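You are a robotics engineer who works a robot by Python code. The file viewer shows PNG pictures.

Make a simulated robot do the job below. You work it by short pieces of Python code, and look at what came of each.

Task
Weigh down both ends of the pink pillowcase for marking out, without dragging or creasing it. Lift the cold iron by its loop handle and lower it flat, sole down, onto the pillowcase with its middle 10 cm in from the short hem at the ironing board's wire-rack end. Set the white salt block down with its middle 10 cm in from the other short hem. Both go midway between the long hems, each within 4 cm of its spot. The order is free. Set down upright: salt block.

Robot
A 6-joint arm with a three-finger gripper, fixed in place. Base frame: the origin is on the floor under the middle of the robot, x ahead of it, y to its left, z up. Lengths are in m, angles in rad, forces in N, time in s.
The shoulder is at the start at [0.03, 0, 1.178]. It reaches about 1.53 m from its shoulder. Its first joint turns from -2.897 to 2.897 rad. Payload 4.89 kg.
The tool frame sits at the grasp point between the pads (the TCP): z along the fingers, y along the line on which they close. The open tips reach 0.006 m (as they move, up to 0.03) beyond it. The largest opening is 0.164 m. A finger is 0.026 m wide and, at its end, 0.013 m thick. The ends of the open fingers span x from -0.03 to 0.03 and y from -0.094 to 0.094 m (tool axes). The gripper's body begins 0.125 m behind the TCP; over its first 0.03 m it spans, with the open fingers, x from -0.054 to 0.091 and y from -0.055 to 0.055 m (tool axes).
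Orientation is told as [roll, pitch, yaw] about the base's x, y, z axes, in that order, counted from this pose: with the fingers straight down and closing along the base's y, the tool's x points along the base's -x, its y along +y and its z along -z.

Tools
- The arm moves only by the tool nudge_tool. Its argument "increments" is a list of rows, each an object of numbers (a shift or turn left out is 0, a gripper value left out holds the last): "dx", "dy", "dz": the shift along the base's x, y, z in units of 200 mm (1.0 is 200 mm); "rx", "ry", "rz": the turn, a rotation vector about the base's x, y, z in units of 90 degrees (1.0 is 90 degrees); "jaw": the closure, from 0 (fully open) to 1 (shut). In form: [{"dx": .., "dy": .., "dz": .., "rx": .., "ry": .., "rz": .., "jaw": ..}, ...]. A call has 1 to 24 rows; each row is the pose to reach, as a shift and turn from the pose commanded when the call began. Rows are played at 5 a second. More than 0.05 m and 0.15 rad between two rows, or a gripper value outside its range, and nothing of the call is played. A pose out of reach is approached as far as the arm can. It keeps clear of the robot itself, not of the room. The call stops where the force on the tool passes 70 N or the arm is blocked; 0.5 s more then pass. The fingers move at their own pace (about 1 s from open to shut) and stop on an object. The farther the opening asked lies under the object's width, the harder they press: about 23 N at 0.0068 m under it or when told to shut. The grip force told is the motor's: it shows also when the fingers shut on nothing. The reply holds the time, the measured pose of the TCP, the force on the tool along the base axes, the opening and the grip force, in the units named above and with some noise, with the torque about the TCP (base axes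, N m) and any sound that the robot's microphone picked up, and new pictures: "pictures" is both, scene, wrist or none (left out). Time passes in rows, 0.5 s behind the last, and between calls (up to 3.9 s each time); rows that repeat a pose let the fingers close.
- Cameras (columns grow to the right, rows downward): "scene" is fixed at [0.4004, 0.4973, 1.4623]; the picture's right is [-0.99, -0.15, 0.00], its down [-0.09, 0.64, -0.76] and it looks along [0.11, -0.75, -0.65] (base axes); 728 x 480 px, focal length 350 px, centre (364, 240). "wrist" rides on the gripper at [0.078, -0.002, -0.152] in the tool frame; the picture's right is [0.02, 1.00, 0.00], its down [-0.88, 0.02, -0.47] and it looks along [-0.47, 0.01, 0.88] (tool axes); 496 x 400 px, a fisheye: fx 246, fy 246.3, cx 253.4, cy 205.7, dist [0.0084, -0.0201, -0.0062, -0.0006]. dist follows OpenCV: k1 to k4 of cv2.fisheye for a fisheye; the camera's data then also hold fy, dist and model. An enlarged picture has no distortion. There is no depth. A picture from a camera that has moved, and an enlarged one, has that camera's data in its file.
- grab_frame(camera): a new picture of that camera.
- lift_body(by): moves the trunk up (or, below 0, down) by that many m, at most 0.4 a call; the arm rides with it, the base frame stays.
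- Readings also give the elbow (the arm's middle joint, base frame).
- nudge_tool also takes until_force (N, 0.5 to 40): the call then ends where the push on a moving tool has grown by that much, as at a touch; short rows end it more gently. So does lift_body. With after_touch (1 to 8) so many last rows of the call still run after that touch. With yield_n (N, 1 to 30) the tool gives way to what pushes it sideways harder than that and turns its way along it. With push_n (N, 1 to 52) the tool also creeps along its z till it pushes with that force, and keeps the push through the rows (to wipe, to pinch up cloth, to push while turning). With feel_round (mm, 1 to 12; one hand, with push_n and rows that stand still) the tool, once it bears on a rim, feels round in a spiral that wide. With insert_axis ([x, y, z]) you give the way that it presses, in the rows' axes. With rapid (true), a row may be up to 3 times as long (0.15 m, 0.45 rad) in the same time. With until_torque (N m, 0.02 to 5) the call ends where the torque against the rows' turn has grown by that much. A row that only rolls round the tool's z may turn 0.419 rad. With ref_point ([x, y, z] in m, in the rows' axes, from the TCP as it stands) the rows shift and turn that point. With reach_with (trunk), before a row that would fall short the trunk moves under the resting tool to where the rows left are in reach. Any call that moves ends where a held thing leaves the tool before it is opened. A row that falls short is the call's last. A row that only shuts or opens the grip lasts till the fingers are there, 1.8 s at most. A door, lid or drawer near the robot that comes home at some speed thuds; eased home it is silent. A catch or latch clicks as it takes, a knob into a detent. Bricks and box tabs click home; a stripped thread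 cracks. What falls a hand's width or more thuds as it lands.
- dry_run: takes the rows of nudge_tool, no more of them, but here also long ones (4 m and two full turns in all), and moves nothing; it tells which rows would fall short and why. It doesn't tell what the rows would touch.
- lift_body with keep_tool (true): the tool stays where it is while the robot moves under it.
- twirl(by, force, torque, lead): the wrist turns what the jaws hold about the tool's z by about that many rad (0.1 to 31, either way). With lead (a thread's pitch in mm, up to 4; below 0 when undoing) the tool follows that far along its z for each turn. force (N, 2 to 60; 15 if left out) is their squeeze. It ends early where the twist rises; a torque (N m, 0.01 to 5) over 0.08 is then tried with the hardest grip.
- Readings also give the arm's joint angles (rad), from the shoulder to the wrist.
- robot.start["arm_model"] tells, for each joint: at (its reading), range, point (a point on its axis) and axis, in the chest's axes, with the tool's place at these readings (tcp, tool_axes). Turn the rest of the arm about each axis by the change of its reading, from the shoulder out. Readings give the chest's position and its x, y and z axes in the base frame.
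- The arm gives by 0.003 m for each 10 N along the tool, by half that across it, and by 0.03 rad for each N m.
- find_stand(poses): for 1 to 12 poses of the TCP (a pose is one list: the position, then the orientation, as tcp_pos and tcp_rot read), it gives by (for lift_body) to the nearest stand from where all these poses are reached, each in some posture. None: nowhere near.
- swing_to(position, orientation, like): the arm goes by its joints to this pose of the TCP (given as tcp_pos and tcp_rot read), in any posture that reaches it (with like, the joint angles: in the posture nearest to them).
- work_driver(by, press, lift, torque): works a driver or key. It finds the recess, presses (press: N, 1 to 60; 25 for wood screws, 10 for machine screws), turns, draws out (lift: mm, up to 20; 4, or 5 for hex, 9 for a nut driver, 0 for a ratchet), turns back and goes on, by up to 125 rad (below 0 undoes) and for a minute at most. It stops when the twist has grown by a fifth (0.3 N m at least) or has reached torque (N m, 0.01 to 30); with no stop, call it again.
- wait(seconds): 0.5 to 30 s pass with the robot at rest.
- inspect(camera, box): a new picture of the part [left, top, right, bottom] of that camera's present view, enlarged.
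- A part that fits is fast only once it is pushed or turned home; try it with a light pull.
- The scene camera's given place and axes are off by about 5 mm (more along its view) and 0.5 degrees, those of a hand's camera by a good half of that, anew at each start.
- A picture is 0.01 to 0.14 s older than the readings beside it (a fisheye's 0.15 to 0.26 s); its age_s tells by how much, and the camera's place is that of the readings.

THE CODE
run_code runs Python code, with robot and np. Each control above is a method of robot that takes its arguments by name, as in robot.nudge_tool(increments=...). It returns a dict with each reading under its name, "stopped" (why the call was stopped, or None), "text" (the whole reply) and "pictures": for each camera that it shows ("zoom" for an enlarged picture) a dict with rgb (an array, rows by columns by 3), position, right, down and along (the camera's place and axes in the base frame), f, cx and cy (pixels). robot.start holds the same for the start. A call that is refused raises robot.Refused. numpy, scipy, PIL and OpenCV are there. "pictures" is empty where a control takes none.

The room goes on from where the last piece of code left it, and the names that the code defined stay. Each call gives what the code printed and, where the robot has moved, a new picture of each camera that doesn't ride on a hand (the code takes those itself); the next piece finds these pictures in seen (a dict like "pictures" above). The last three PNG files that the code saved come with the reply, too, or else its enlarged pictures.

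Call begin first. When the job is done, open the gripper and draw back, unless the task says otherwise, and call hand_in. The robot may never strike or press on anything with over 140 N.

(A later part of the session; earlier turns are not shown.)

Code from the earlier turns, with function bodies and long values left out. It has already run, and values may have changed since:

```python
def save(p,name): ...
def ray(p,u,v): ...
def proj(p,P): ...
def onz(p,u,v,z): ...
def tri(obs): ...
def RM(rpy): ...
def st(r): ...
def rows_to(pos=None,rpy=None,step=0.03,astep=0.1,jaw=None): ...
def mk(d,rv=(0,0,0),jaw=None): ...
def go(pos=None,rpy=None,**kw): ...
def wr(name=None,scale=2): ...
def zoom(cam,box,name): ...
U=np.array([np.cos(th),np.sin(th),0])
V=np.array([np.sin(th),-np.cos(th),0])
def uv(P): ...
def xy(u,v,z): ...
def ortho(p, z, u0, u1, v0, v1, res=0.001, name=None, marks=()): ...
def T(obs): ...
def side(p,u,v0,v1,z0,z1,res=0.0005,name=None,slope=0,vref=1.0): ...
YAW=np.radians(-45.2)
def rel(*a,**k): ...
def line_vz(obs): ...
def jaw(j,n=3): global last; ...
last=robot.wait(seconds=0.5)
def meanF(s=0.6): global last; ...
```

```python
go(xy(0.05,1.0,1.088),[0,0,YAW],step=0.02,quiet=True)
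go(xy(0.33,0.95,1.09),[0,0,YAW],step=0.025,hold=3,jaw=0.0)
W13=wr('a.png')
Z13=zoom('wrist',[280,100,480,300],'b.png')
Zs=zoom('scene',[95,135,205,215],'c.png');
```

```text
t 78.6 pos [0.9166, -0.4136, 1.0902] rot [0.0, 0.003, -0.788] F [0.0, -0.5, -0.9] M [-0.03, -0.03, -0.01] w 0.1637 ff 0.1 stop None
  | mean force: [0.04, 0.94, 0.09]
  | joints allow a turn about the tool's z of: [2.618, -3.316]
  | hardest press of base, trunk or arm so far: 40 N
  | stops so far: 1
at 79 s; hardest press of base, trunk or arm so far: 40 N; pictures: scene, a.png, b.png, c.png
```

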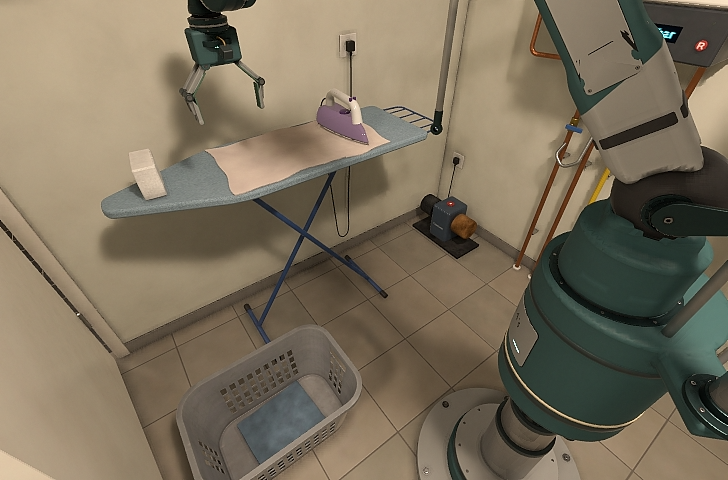

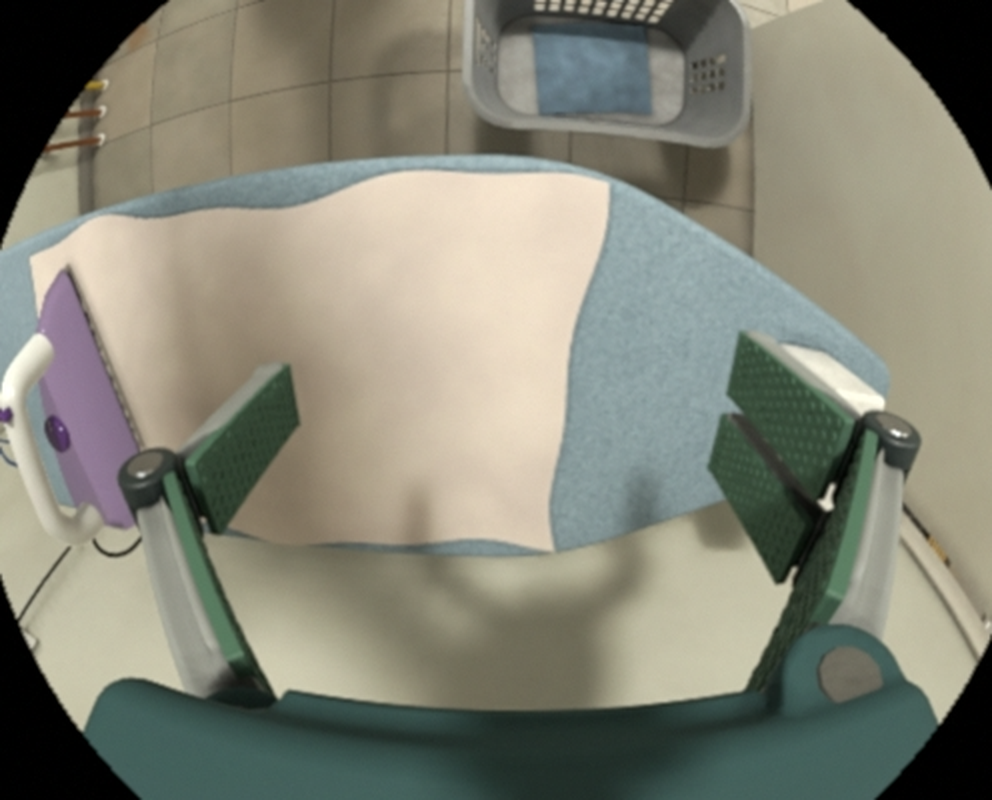

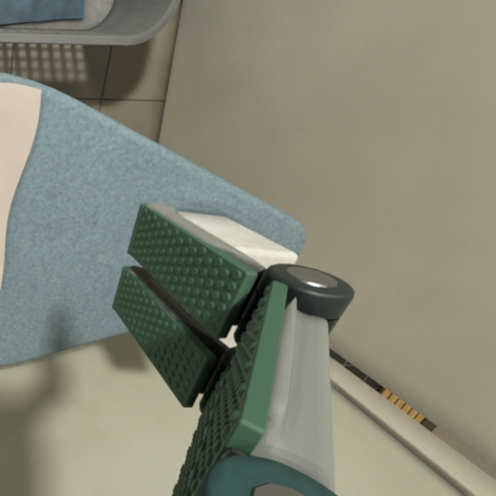

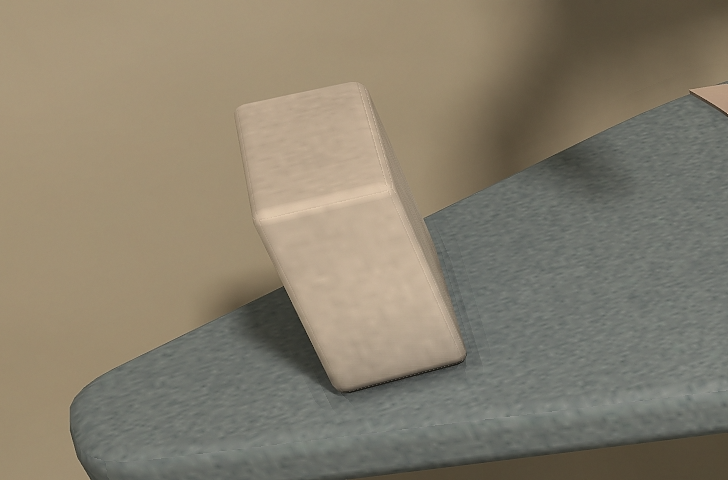

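```python
b1=onz(Zs,338,393,0.888);b2=onz(Zs,468,361,0.888);print(uv(b1),uv(b2))
for b,(u,v) in ((b1,(254,220)),(b2,(393,188))):
    zs=np.arange(0.9,1.1,0.001);e=[np.linalg.norm(proj(Zs,[b[0],b[1],z])[0]-[u,v]) for z in zs];print(zs[np.argmin(e)],min(e))
print([uv(onz(Zs,u,v,0.995)) for u,v in [(254,220),(393,188),(234,106),(362,81)]])
go(xy(0.47,0.95,1.09),[0,0,YAW],step=0.02,hold=3)
W14=wr('a.png')
Z14=zoom('wrist',[220,110,420,310],'b.png')
```

```text
[0.6111 1.0168 0.888 ] [0.5532 1.0077 0.888 ]
0.9830000000000001 0.7767904067660237
0.9840000000000001 0.9007422451425934
[array([0.6119, 0.99  , 0.995 ]), array([0.5554, 0.9832, 0.995 ]), array([0.5953, 1.1189, 0.995 ]), array([0.5394, 1.1097, 0.995 ])]
t 80.8 pos [1.014, -0.3128, 1.0899] rot [0.002, 0.003, -0.796] F [-0.1, 0.4, 0.2] M [0.0, 0.0, -0.03] w 0.1637 ff 0.0 stop None
  | mean force: [0.07, 0.37, -0.53]
  | joints allow a turn about the tool's z of: [2.443, -3.491]
  | hardest press of base, trunk or arm so far: 40 N
  | stops so far: 1
at 81 s; hardest press of base, trunk or arm so far: 40 N; pictures: scene, a.png, b.png
```

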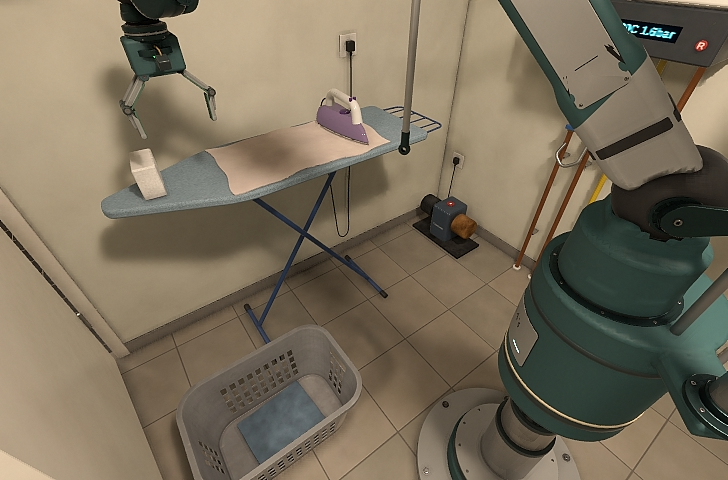

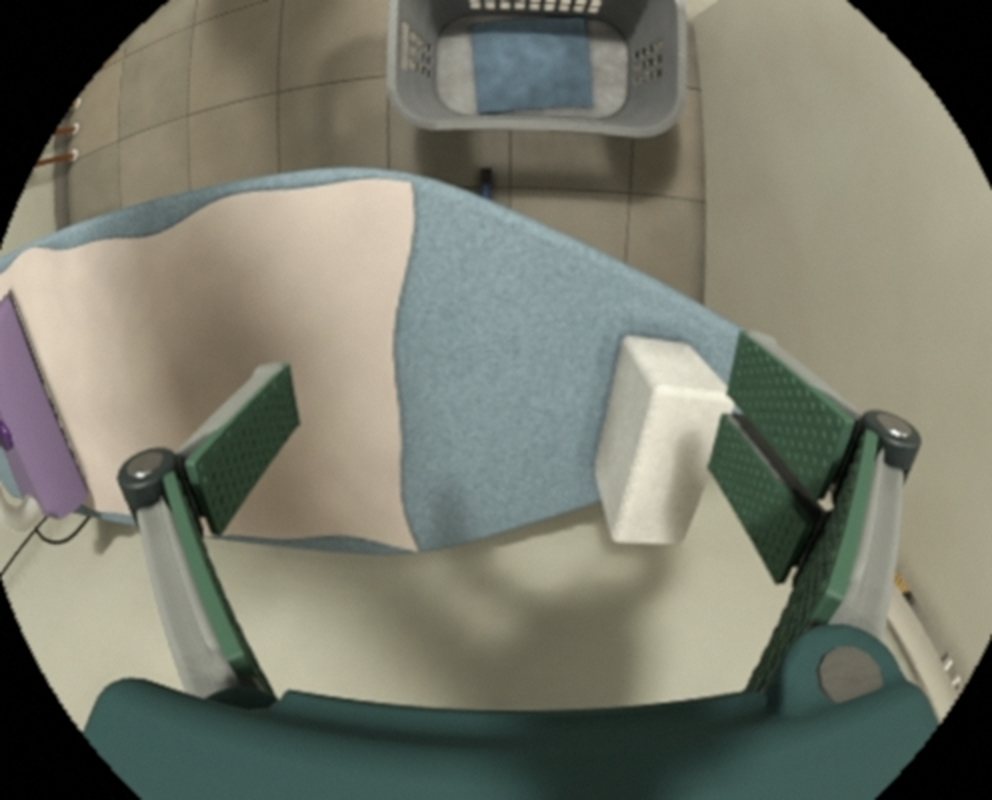

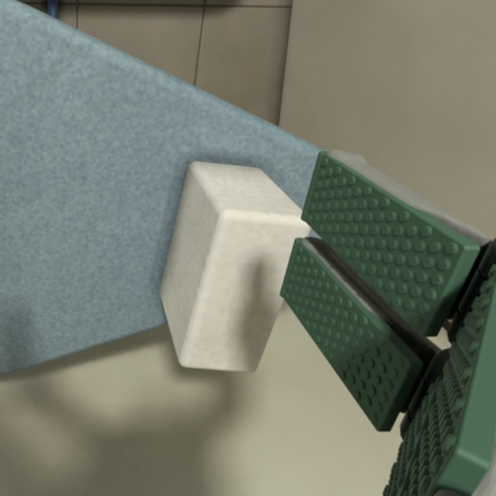

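```python
print(T([(Z14,221,211),(Zs,393,188)]),T([(Z14,181,368),(Zs,362,81)]),T([(Z14,256,373),(Zs,234,106)]),T([(Z14,190,161),(Zs,468,361)]),T([(Z14,260,168),(Zs,338,393)]),sep='\n')
YS=YAW-np.radians(6)
go(xy(0.573,1.03,1.085),[0,0,YS],step=0.02,hold=3)
W15=wr('a.png')
Z15=zoom('wrist',[150,70,350,270],'b.png')
ortho(Z15,0.98,0.48,0.68,0.95,1.2,res=0.0004,name='c.png',marks=[tuple(uv(last['tcp_pos'])[:2])]);
```

```text
(array([0.5548, 0.9906, 0.9917]), [0.0, 0.0])
(array([0.5404, 1.1053, 0.9972]), [0.0007, 0.0007])
(array([0.5946, 1.113 , 0.9964]), [0.0012, 0.0012])
(array([0.5559, 0.9927, 0.8968]), [0.0016, 0.0016])
(array([0.6114, 0.9996, 0.8972]), [0.0001, 0.0001])
t 83.0 pos [1.1398, -0.2936, 1.0852] rot [-0.002, 0.002, -0.886] F [0.5, -0.4, -0.6] M [-0.02, 0.0, 0.01] w 0.1637 ff 0.1 stop None
  | mean force: [0.8, 0.13, 0.18]
  | joints allow a turn about the tool's z of: [2.269, -3.491]
  | hardest press of base, trunk or arm so far: 40 N
  | stops so far: 1
at 83 s; hardest press of base, trunk or arm so far: 40 N; pictures: scene, a.png, b.png, c.png
```

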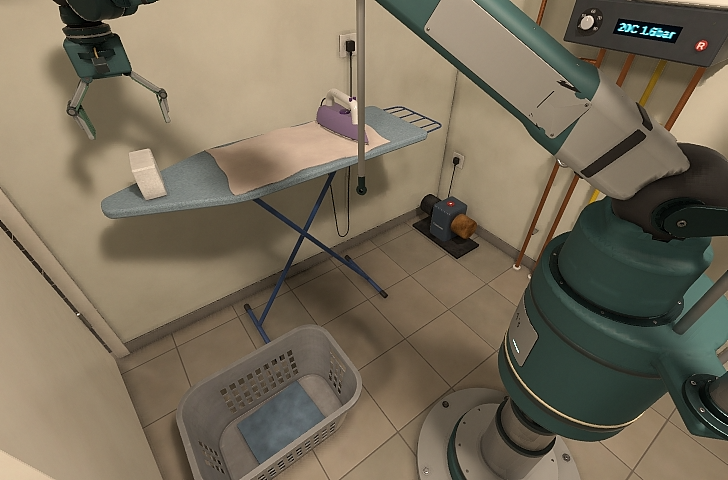

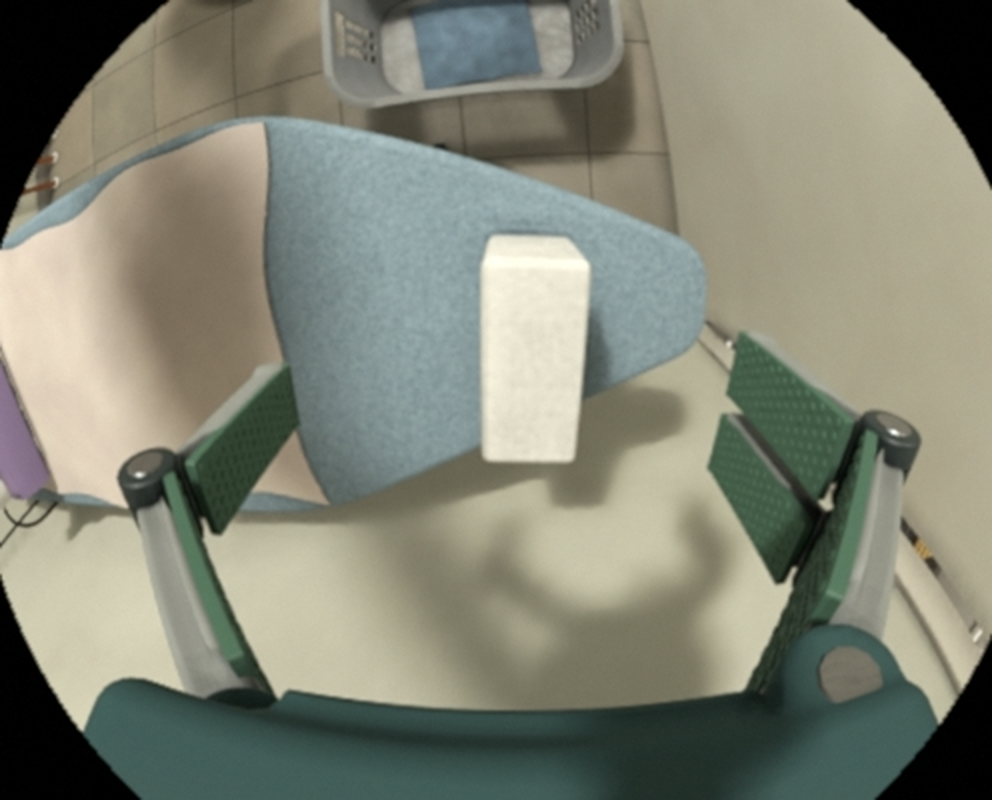

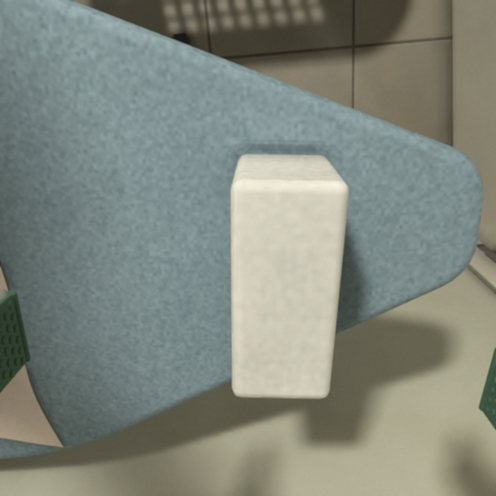

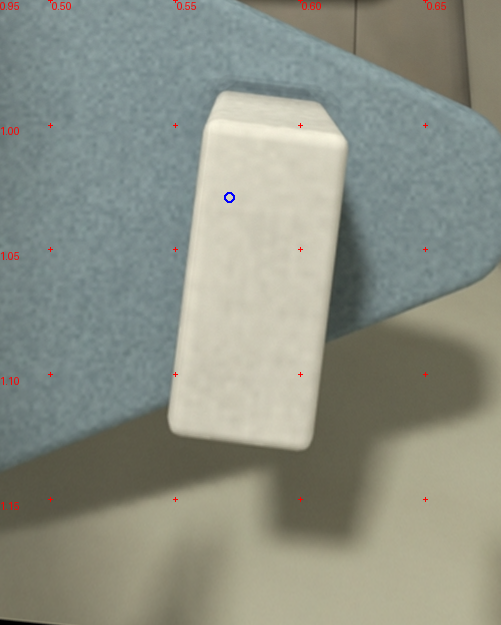

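```python
c=[T([(Z14,221,211),(Z15,232,182)]),T([(Z14,181,368),(Z15,233,396)]),T([(Z14,256,373),(Z15,329,397)]),T([(Z14,190,161),(Z15,240,155)]),T([(Z14,260,168),(Z15,325,156)])]
print(*c,sep='\n')
for z in (0.975,0.98,0.985):
    q=np.array([uv(onz(Z15,u,v,z)) for u,v in [(231,181),(349,182),(330,398),(232,397)]]);print(z,q.mean(0),q[1]-q[0],q[3]-q[0],q[2]-q[1])
ortho(W13,0.885,0.1,0.7,0.8,1.3,name='a.png',marks=[(0.28,1.05)]);
ortho(W14,0.885,0.1,0.7,0.8,1.3,name='b.png',marks=[(0.28,1.05)]);
```

```text
(array([0.5617, 1.    , 0.9714]), [0.0002, 0.0002])
(array([0.5465, 1.1238, 0.9783]), [0.0001, 0.0001])
(array([0.6049, 1.1341, 0.9735]), [0.0003, 0.0003])
(array([0.5625, 1.0001, 0.8772]), [0.0002, 0.0002])
(array([0.6188, 1.0063, 0.8788]), [0.0001, 0.0001])
0.975 [0.5831 1.066  0.975 ] [0.0583 0.0066 0.    ] [-0.0162  0.1279  0.    ] [-0.0144  0.1283  0.    ]
0.98 [0.5831 1.0638 0.98  ] [0.0572 0.0065 0.    ] [-0.0159  0.1255  0.    ] [-0.0142  0.1258  0.    ]
0.985 [0.583  1.0616 0.985 ] [0.0561 0.0064 0.    ] [-0.0155  0.1231  0.    ] [-0.0139  0.1234  0.    ]
at 83 s; hardest press of base, trunk or arm so far: 40 N; pictures: a.png, b.png
```

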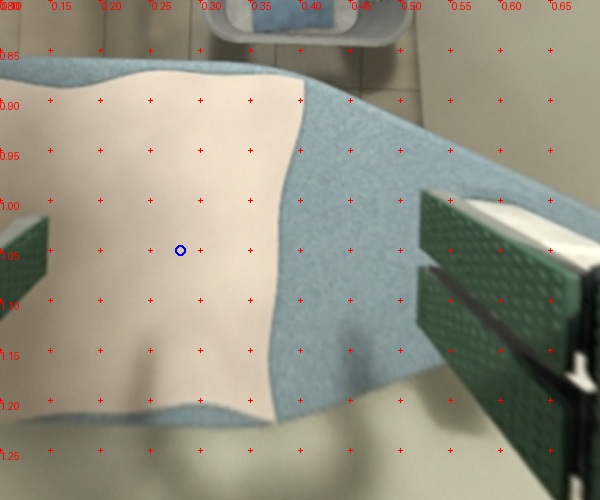

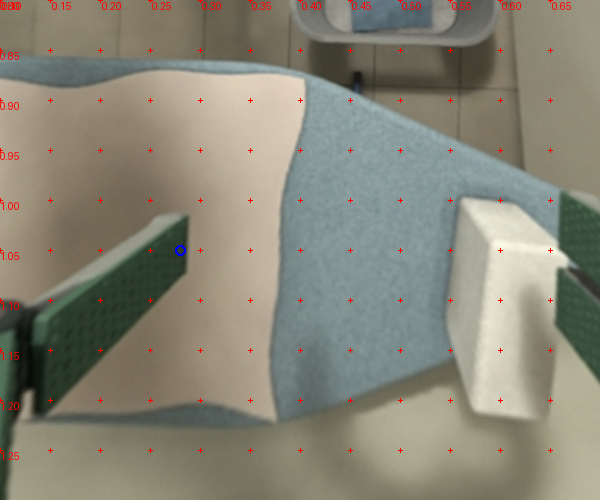

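```python
YS=np.radians(-50.3)
go(xy(0.583,1.064,1.04),[0,0,YS],step=0.012,hold=3,jaw=0.33)
go(xy(0.583,1.064,0.947),[0,0,YS],step=0.01,hold=3,until_force=5)
print(uv(last['tcp_pos']))
W16=wr('a.png')
zoom('scene',[80,110,230,220],'b.png');
```

```text
t 84.9 pos [1.1732, -0.3095, 1.0404] rot [0.003, -0.002, -0.887] F [0.9, -0.4, -0.4] M [0.01, 0.04, 0.0] w 0.1097 ff 0.0 stop None
  | mean force: [0.08, -0.09, 0.14]
  | joints allow a turn about the tool's z of: [2.269, -3.491]
  | hardest press of base, trunk or arm so far: 40 N
  | stops so far: 1
t 87.3 pos [1.1731, -0.3107, 1.0036] rot [0.001, -0.003, -0.878] F [0.0, 0.5, 0.2] M [0.0, 0.05, -0.01] w 0.1097 ff 0.0 stop stopped in row 5: the force on the tool changed by as much as was asked; the commanded pose now lies on the row's line, as far along as the tool got
  | joints allow a turn about the tool's z of: [2.269, -3.491]
  | hardest press of base, trunk or arm so far: 40 N
  | stops so far: 1
  | stopped in row 5: the force on the tool changed by as much as was asked; the commanded pose now lies on the row's line, as far along as the tool got
Traceback (most recent call last):
  File "code27", line 4, in <module>
    go(xy(0.583,1.064,0.947),[0,0,YS],step=0.01,hold=3,until_force=5)
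    ~~^^^^^^^^^^^^^^^^^^^^^^^^^^^^^^^^^^^^^^^^^^^^^^^^^^^^^^^^^^^^^^^
  File "code3", line 33, in go
    d,rv=rows_to(pos,rpy); return rel(d,rv,**kw)
                                  ~~~^^^^^^^^^^^
  File "code10", line 7, in rel
    if (r['stopped'] and not allow) or 'leant' in r['text']: raise RuntimeError('stopped: '+str(r['stopped']))
                                                             ^^^^^^^^^^^^^^^^^^^^^^^^^^^^^^^^^^^^^^^^^^^^^^^^^
RuntimeError: stopped: stopped in row 5: the force on the tool changed by as much as was asked; the commanded pose now lies on the row's line, as far along as the tool got
at 87 s; hardest press of base, trunk or arm so far: 40 N; pictures: scene
```

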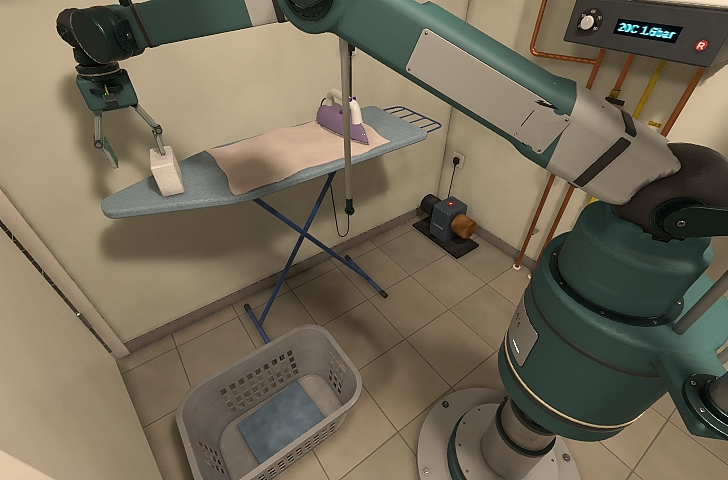

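```python
print(last['text'])
W16=wr('a.png')
Zs2=zoom('scene',[80,110,230,220],'b.png');
ortho(W16,0.978,0.42,0.70,0.95,1.2,res=0.0004,name='c.png',marks=[tuple(uv(last['tcp_pos'])[:2])]);
```

```text
time_s: 87.3
tcp_pos: [1.1731, -0.3107, 1.0036]
tcp_rot: [0.001, -0.003, -0.878]
force: [0.0, 0.5, 0.2]
moment: [0.0, 0.05, -0.01]
width: 0.1097
finger_force: 0.0
joint angles: [0.265, 1.176, 0.0, 1.766, 0.0, 1.567, 0.614]
elbow: [0.5601, -0.1442, 1.4034]
joints allow a turn about the tool's z of: [2.269, -3.491]
trunk travel left (down, up): [-0.225, 0.165]
chest position: [-0.0006, -0.0006, 1.1779]
chest axes: [[1.0, 0.0, 0.0001], [0.0, 1.0, 0.0], [-0.0001, 0.0, 1.0]]
hardest press of base, trunk or arm so far: 40 N
stops so far: 1
stopped in row 5: the force on the tool changed by as much as was asked; the commanded pose now lies on the row's line, as far along as the tool got
at 87 s; hardest press of base, trunk or arm so far: 40 N; pictures: a.png, b.png, c.png
```

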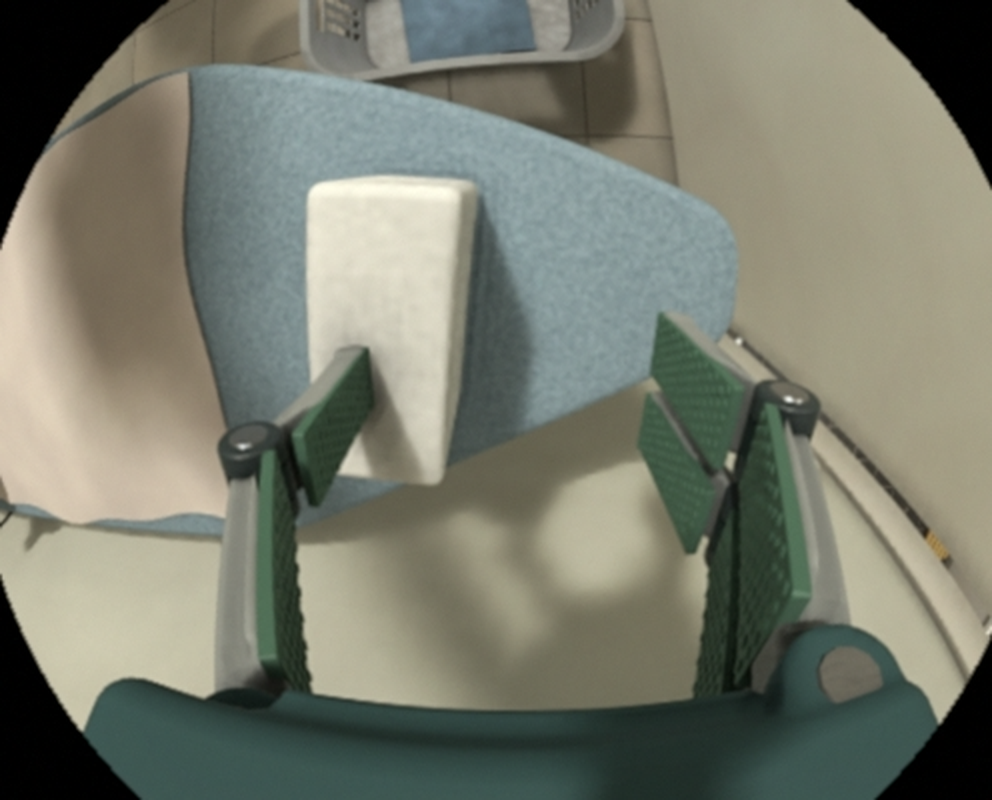

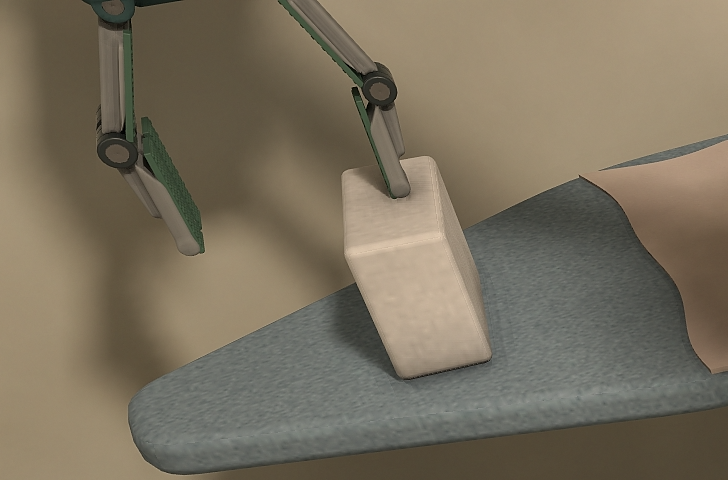

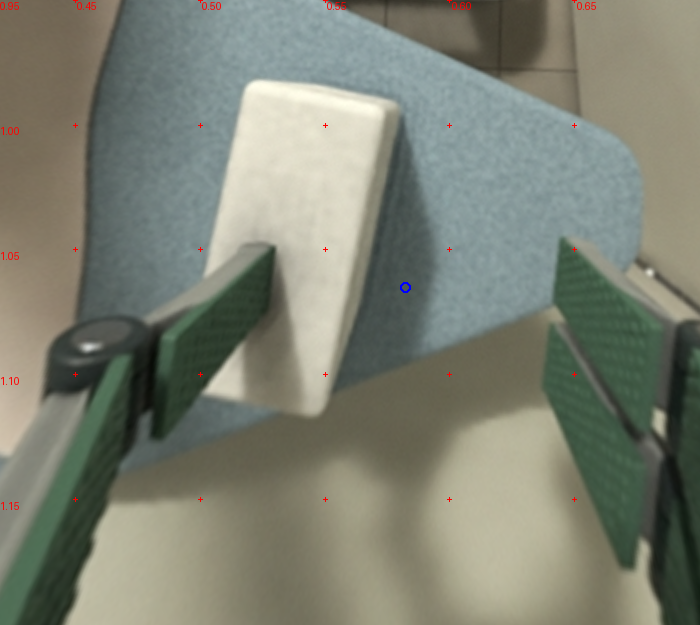

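```python
rel([0,0,0.05],step=0.012,hold=2)
go(xy(0.535,1.045,1.06),[0,0,np.radians(-54)],step=0.015,hold=3)
Za1=zoom('wrist',[150,50,350,270],'a.png')
last=robot.wait(seconds=2)
Za2=zoom('wrist',[150,50,350,270],'b.png')
ortho(Za2,0.978,0.42,0.70,0.95,1.2,res=0.0004,name='c.png',marks=[tuple(uv(last['tcp_pos'])[:2])]);
print(np.abs(Za1['rgb'].astype(int)-Za2['rgb']).mean())
```

```text
t 88.7 pos [1.1736, -0.31, 1.0531] rot [0.003, -0.003, -0.878] F [0.1, -1.4, -0.8] M [-0.05, 0.0, 0.0] w 0.1097 ff 0.1 stop None
  | mean force: [-0.08, 0.32, 0.18]
  | joints allow a turn about the tool's z of: [2.269, -3.491]
  | hardest press of base, trunk or arm so far: 40 N
  | stops so far: 1
t 90.2 pos [1.1263, -0.3303, 1.0604] rot [-0.002, 0.005, -0.943] F [0.2, 0.7, -0.7] M [0.02, 0.04, 0.0] w 0.1097 ff 0.1 stop None
  | mean force: [-0.55, -0.09, -0.05]
  | joints allow a turn about the tool's z of: [2.269, -3.665]
  | hardest press of base, trunk or arm so far: 40 N
  | stops so far: 1
4.409640023413111
at 92 s; hardest press of base, trunk or arm so far: 40 N; pictures: scene, a.png, b.png, c.png
```

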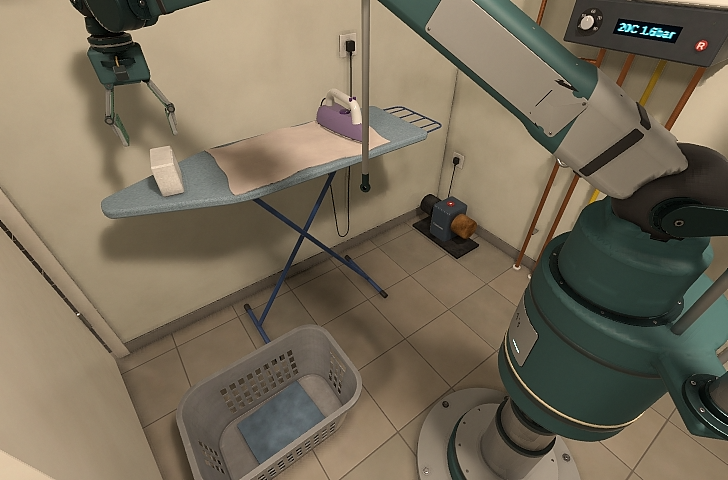

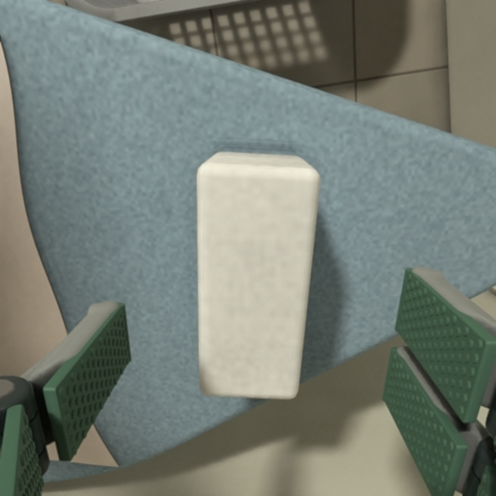

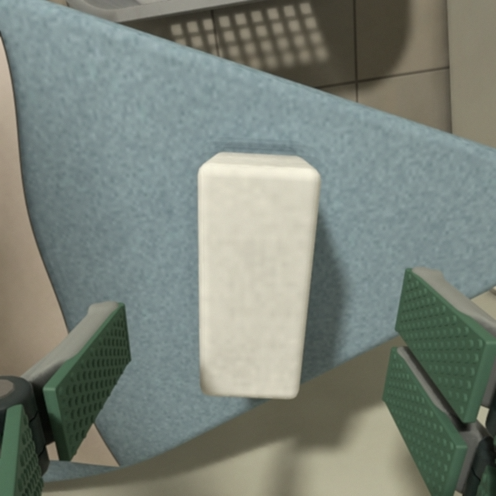

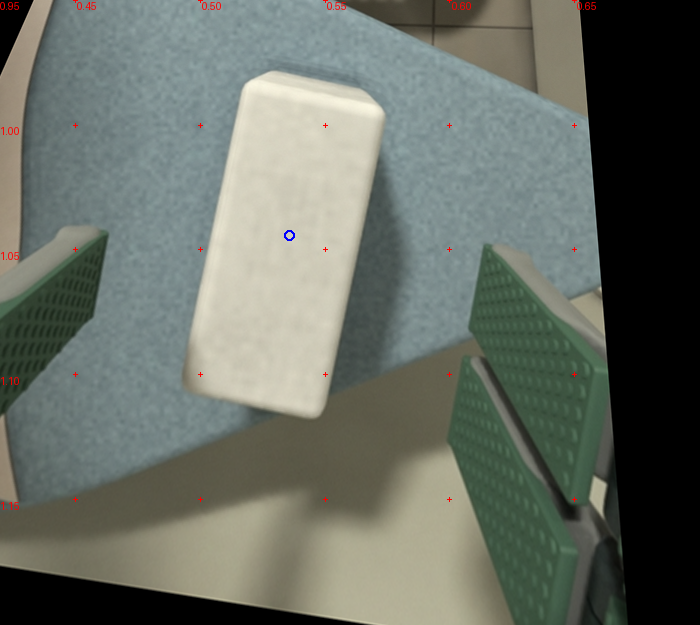

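```python
YS=np.radians(-54.8)
go(xy(0.5334,1.050,1.03),[0,0,YS],step=0.012,hold=2)
go(xy(0.5334,1.050,0.947),[0,0,YS],step=0.01,hold=3,until_force=5)
print(uv(last['tcp_pos']))
W17=wr('a.png')
zoom('scene',[100,110,250,220],'b.png');
```

```text
t 93.4 pos [1.1293, -0.3375, 1.0293] rot [-0.001, -0.004, -0.958] F [0.2, 0.4, 0.3] M [0.0, 0.0, -0.02] w 0.1097 ff 0.1 stop None
  | mean force: [-0.14, -0.45, -0.29]
  | joints allow a turn about the tool's z of: [2.269, -3.665]
  | hardest press of base, trunk or arm so far: 40 N
  | stops so far: 1
t 97.4 pos [1.1276, -0.3347, 0.9476] rot [-0.001, -0.004, -0.958] F [0.1, 0.2, -0.6] M [0.0, 0.01, 0.02] w 0.1097 ff 0.0 stop None
  | mean force: [0.05, 0.3, -0.15]
  | joints allow a turn about the tool's z of: [2.269, -3.665]
  | hardest press of base, trunk or arm so far: 40 N
  | stops so far: 1
[0.5334 1.0483 0.9476]
at 97 s; hardest press of base, trunk or arm so far: 40 N; pictures: scene, a.png, b.png
```

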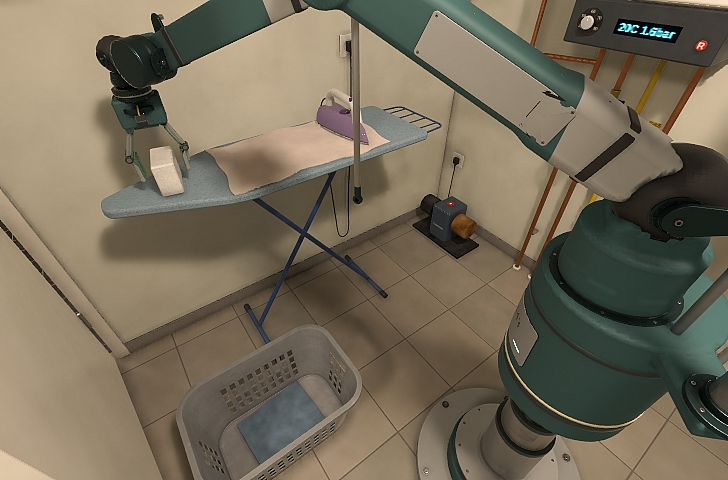

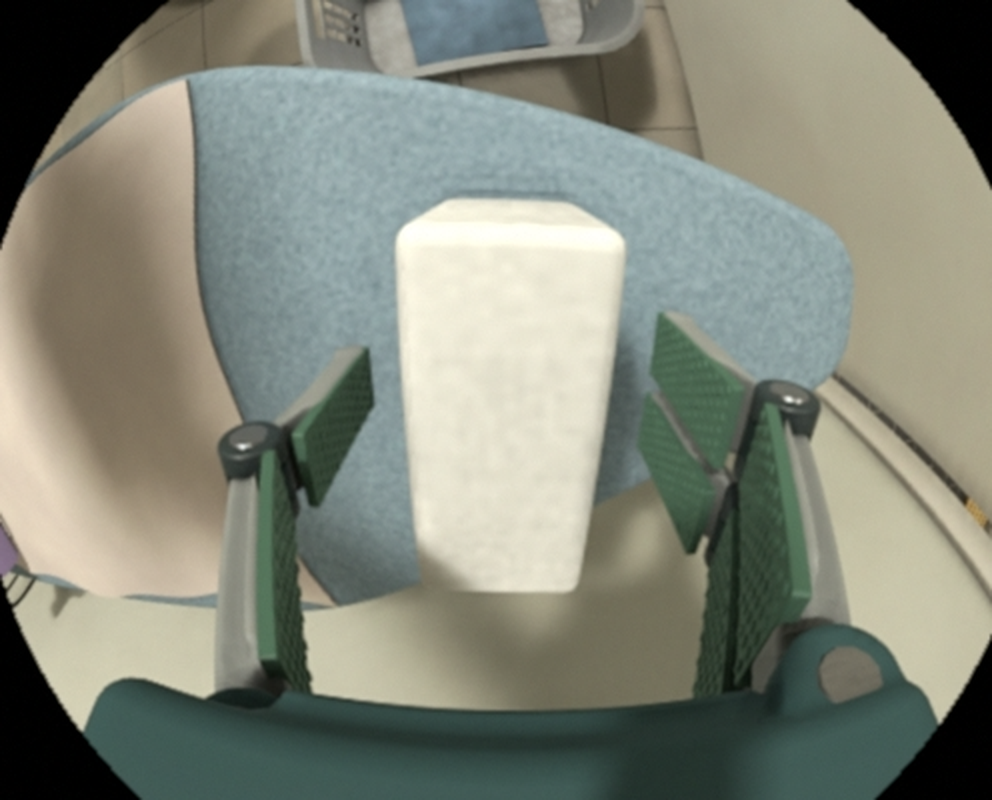

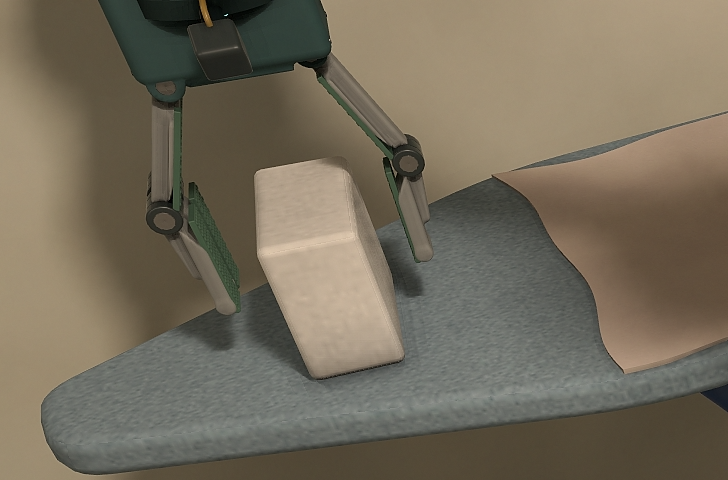

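```python
jaw(0.56,2)
jaw(1.0,4)
assert 0.05<last['width']<0.065
zg=last['tcp_pos'][2]
W18=wr()
rel([0,0,0.014],step=0.003,hold=4)
W19=wr('a.png')
zoom('scene',[100,110,250,220],'b.png');
M=np.array(last['moment']);print('M about U',M@U,'about V',M@V)
```

```text
t 98.6 pos [1.1276, -0.3345, 0.9477] rot [0.001, 0.002, -0.957] F [0.4, 0.6, -0.2] M [-0.03, -0.01, 0.02] w 0.0718 ff 0.0 stop None
  | mean force: [0.02, 0.06, -0.34]
  | joints allow a turn about the tool's z of: [2.269, -3.665]
  | hardest press of base, trunk or arm so far: 40 N
  | stops so far: 1
t 100.0 pos [1.1273, -0.3369, 0.9464] rot [-0.002, 0.004, -0.959] F [-2.1, -4.0, 0.6] M [0.23, 0.11, -0.02] w 0.0598 ff 22.4 stop None
  | mean force: [-1.88, -1.72, -0.05]
  | joints allow a turn about the tool's z of: [2.269, -3.665]
  | hardest press of base, trunk or arm so far: 40 N
  | stops so far: 1
t 102.6 pos [1.1292, -0.3357, 0.9606] rot [-0.002, 0.002, -0.959] F [-0.3, -0.1, -14.0] M [-0.02, -0.03, -0.02] w 0.0598 ff 22.8 stop None
  | mean force: [0.17, -0.07, -14.56]
  | joints allow a turn about the tool's z of: [2.269, -3.665]
  | hardest press of base, trunk or arm so far: 40 N
  | stops so far: 1
M about U -0.03552832264424371 about V 0.0061431498505668675
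at 103 s; hardest press of base, trunk or arm so far: 40 N; pictures: scene, a.png, b.png
```

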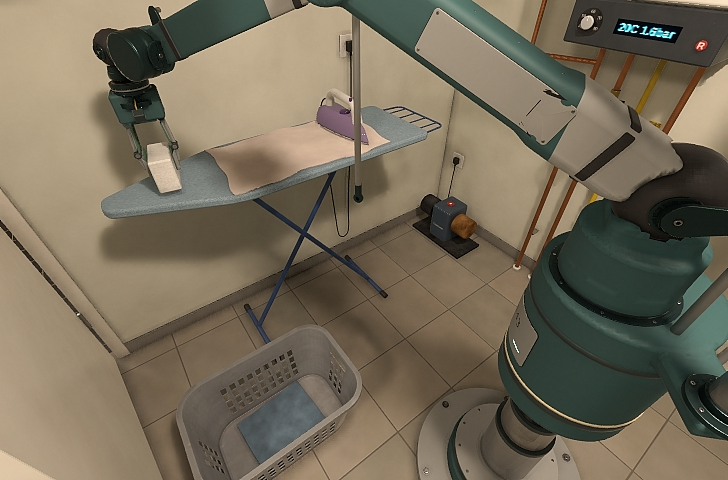

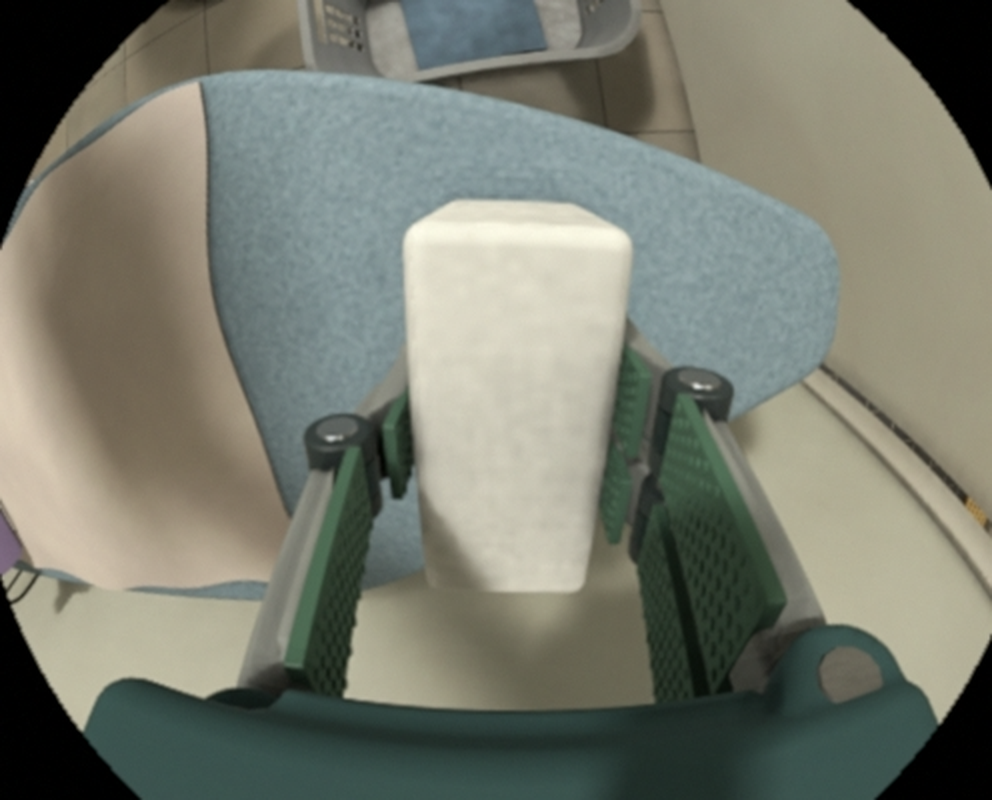

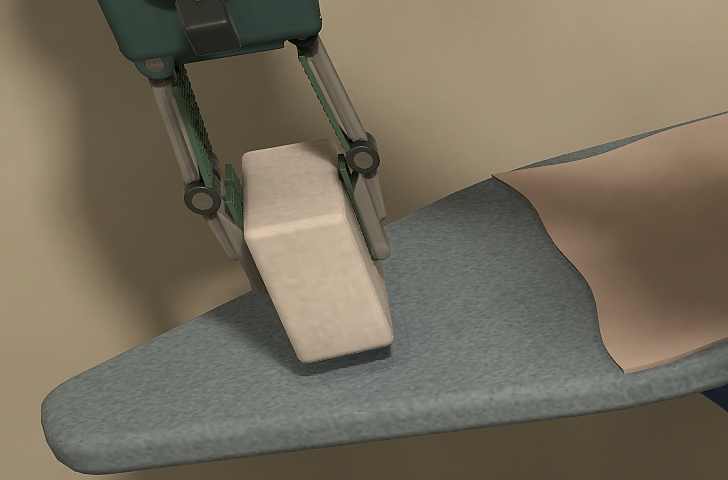

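```python
rel([0,0,0.027],step=0.006,hold=1,quiet=True)
YT=np.radians(-46.5)
go(xy(0.281,1.048,0.987),[0,0,YT],step=0.01,hold=3)
print(uv(last['tcp_pos']))
W20=wr('a.png')
ortho(W20,0.884,0.05,0.55,0.8,1.3,name='b.png',marks=[tuple(uv(last['tcp_pos'])[:2])]);
zoom('scene',[170,90,320,210],'c.png');
```

```text
t 110.2 pos [0.9549, -0.5157, 0.9874] rot [0.002, 0.001, -0.804] F [0.4, 0.9, -14.7] M [-0.01, -0.02, -0.01] w 0.0598 ff 22.8 stop None
  | mean force: [-0.45, -0.13, -14.95]
  | joints allow a turn about the tool's z of: [2.618, -3.316]
  | hardest press of base, trunk or arm so far: 40 N
  | stops so far: 1
[0.2832 1.0476 0.9874]
at 110 s; hardest press of base, trunk or arm so far: 40 N; pictures: scene, a.png, b.png, c.png
```

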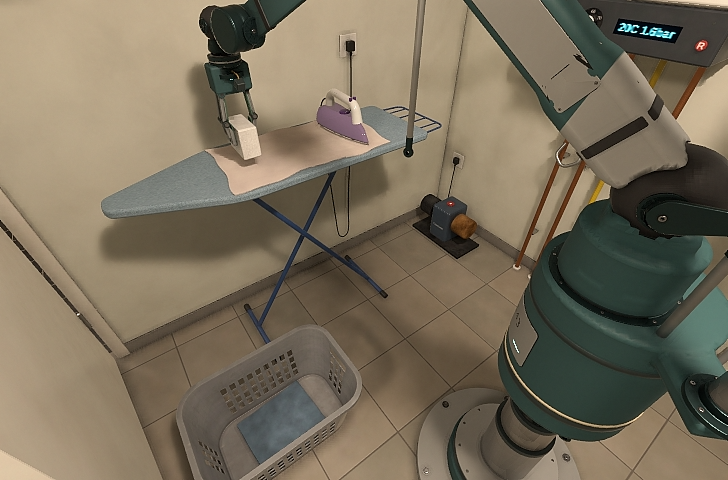

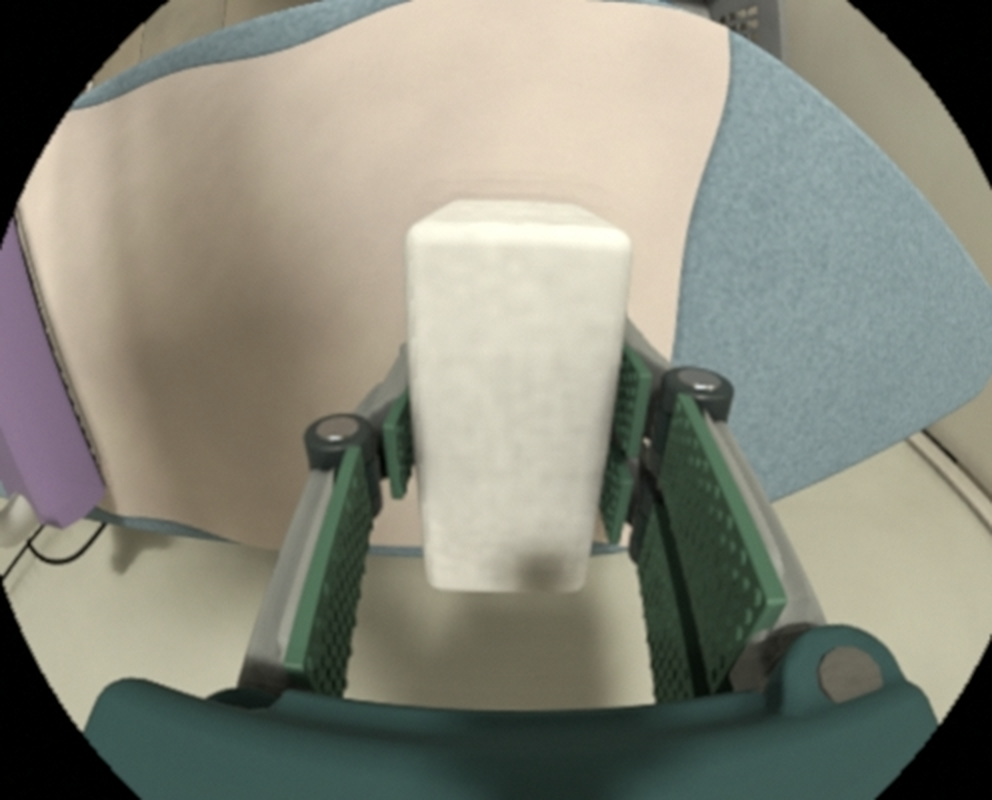

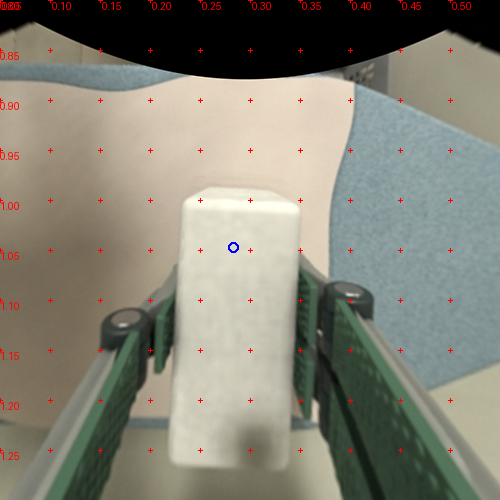

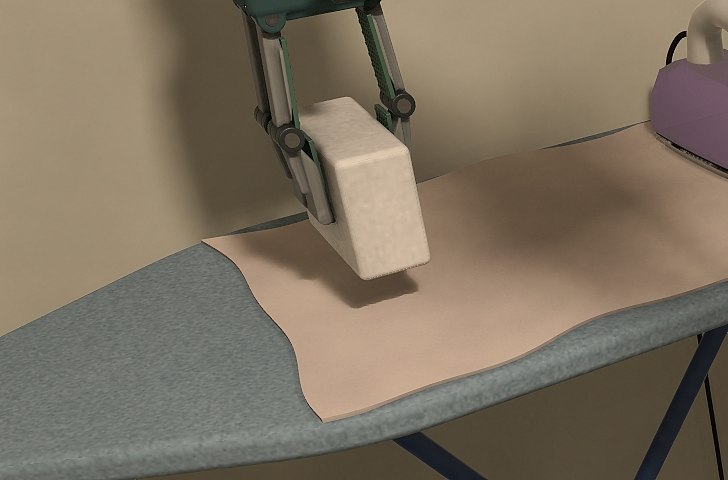

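```python
go(xy(0.281,1.048,0.960),[-0.001,0.002,YT],step=0.005,hold=2)
rel([0,0,-0.02],step=0.001,hold=0,until_force=7,allow=True)
F=meanF();print(last['tcp_pos'],F)
for i in range(8):
    if F[2]>-2.5: break
    rel([0,0,-0.0012],step=0.0012,hold=2,quiet=True)
    F=np.array(last['mean force']);print(last['tcp_pos'],F,last['moment'])
print(meanF(),uv(last['tcp_pos']))
zoom('scene',[170,100,320,210],'c.png');
```

```text
t 111.9 pos [0.9529, -0.519, 0.959] rot [0.002, 0.001, -0.813] F [-1.0, 0.3, -15.2] M [0.02, 0.0, -0.01] w 0.0598 ff 22.8 stop None
  | mean force: [-0.28, -0.17, -14.93]
  | joints allow a turn about the tool's z of: [2.618, -3.316]
  | hardest press of base, trunk or arm so far: 40 N
  | stops so far: 1
t 115.6 pos [0.9529, -0.5186, 0.9499] rot [0.002, 0.003, -0.813] F [0.6, 0.0, -11.8] M [0.0, 0.03, 0.02] w 0.0598 ff 23.0 stop stopped in row 16: the force on the tool changed by as much as was asked; the commanded pose now lies on the row's line, as far along as the tool got
  | joints allow a turn about the tool's z of: [2.618, -3.316]
  | hardest press of base, trunk or arm so far: 40 N
  | stops so far: 1
  | stopped in row 16: the force on the tool changed by as much as was asked; the commanded pose now lies on the row's line, as far along as the tool got
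[0.9529, -0.5186, 0.9499] [  0.09  -0.18 -13.62]
[0.9522, -0.5183, 0.9481] [-0.08 -0.01 -9.08] [0.02, 0.04, -0.02]
[0.9522, -0.5183, 0.9479] [-0.44  0.51 -6.14] [0.04, 0.06, 0.01]
[0.9522, -0.5183, 0.9479] [-1.    0.75 -6.22] [-0.03, 0.08, 0.03]
[0.9522, -0.5185, 0.9479] [-0.42  0.   -0.84] [0.55, -0.08, -0.03]
[-0.06  0.31 -0.06] [0.2794 1.0477 0.9479]
at 120 s; hardest press of base, trunk or arm so far: 40 N; pictures: scene, c.png
```

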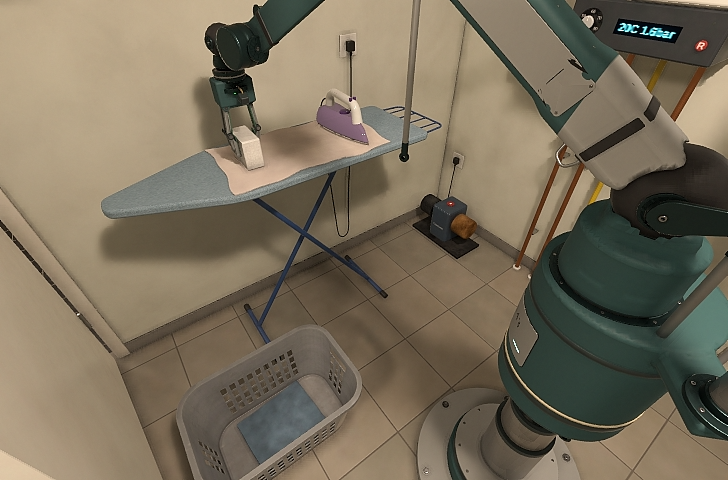

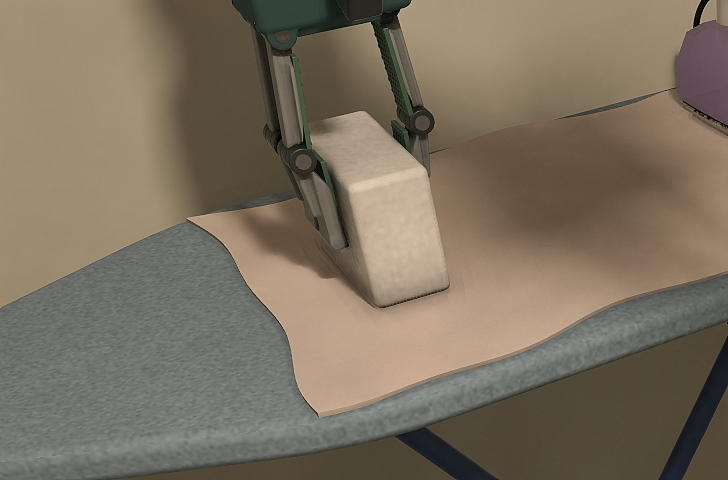

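```python
jaw(0.57,3)
jaw(0.3,3)
rel([0,0,0.11],step=0.012,hold=1)
go(xy(0.15,0.80,1.085),[0,0,YAW],step=0.02,jaw=0.0)
go(xy(0.08,0.84,1.26),[0,0,YAW],step=0.025,hold=4)
W21=wr('a.png')
Z21=zoom('wrist',[70,80,430,300],'b.png')
Zf=zoom('scene',[190,70,410,215],'c.png');
```

```text
t 122.0 pos [0.9523, -0.5188, 0.9479] rot [0.002, 0.001, -0.813] F [-0.1, 0.3, -0.1] M [0.01, -0.02, -0.02] w 0.0708 ff 0.0 stop None
  | mean force: [0.34, 0.1, -1.6]
  | joints allow a turn about the tool's z of: [2.618, -3.316]
  | hardest press of base, trunk or arm so far: 40 N
  | stops so far: 1
t 123.3 pos [0.9523, -0.5188, 0.9478] rot [0.002, 0.001, -0.813] F [0.7, 0.4, 0.4] M [-0.01, 0.01, 0.0] w 0.1142 ff 0.0 stop None
  | mean force: [0.08, 0.36, -0.14]
  | joints allow a turn about the tool's z of: [2.618, -3.316]
  | hardest press of base, trunk or arm so far: 40 N
  | stops so far: 1
t 125.8 pos [0.9539, -0.518, 1.0531] rot [0.002, 0.001, -0.813] F [0.9, 0.2, 0.1] M [0.02, 0.0, 0.0] w 0.1142 ff 0.0 stop None
  | joints allow a turn about the tool's z of: [2.618, -3.316]
  | hardest press of base, trunk or arm so far: 40 N
  | stops so far: 1
t 129.3 pos [0.6825, -0.4425, 1.0829] rot [-0.001, -0.001, -0.795] F [0.1, 0.0, -0.7] M [0.05, 0.0, 0.0] w 0.1635 ff 0.0 stop None
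  | joints allow a turn about the tool's z of: [2.793, -3.142]
  | hardest press of base, trunk or arm so far: 40 N
  | stops so far: 1
t 131.8 pos [0.6641, -0.5196, 1.2627] rot [-0.007, -0.002, -0.786] F [-0.9, -1.3, -0.7] M [0.01, -0.05, -0.01] w 0.1635 ff 0.1 stop None
  | mean force: [-0.17, -0.3, 0.29]
  | joints allow a turn about the tool's z of: [2.793, -2.967]
  | hardest press of base, trunk or arm so far: 40 N
  | stops so far: 1
at 132 s; hardest press of base, trunk or arm so far: 40 N; pictures: scene, a.png, b.png, c.png
```

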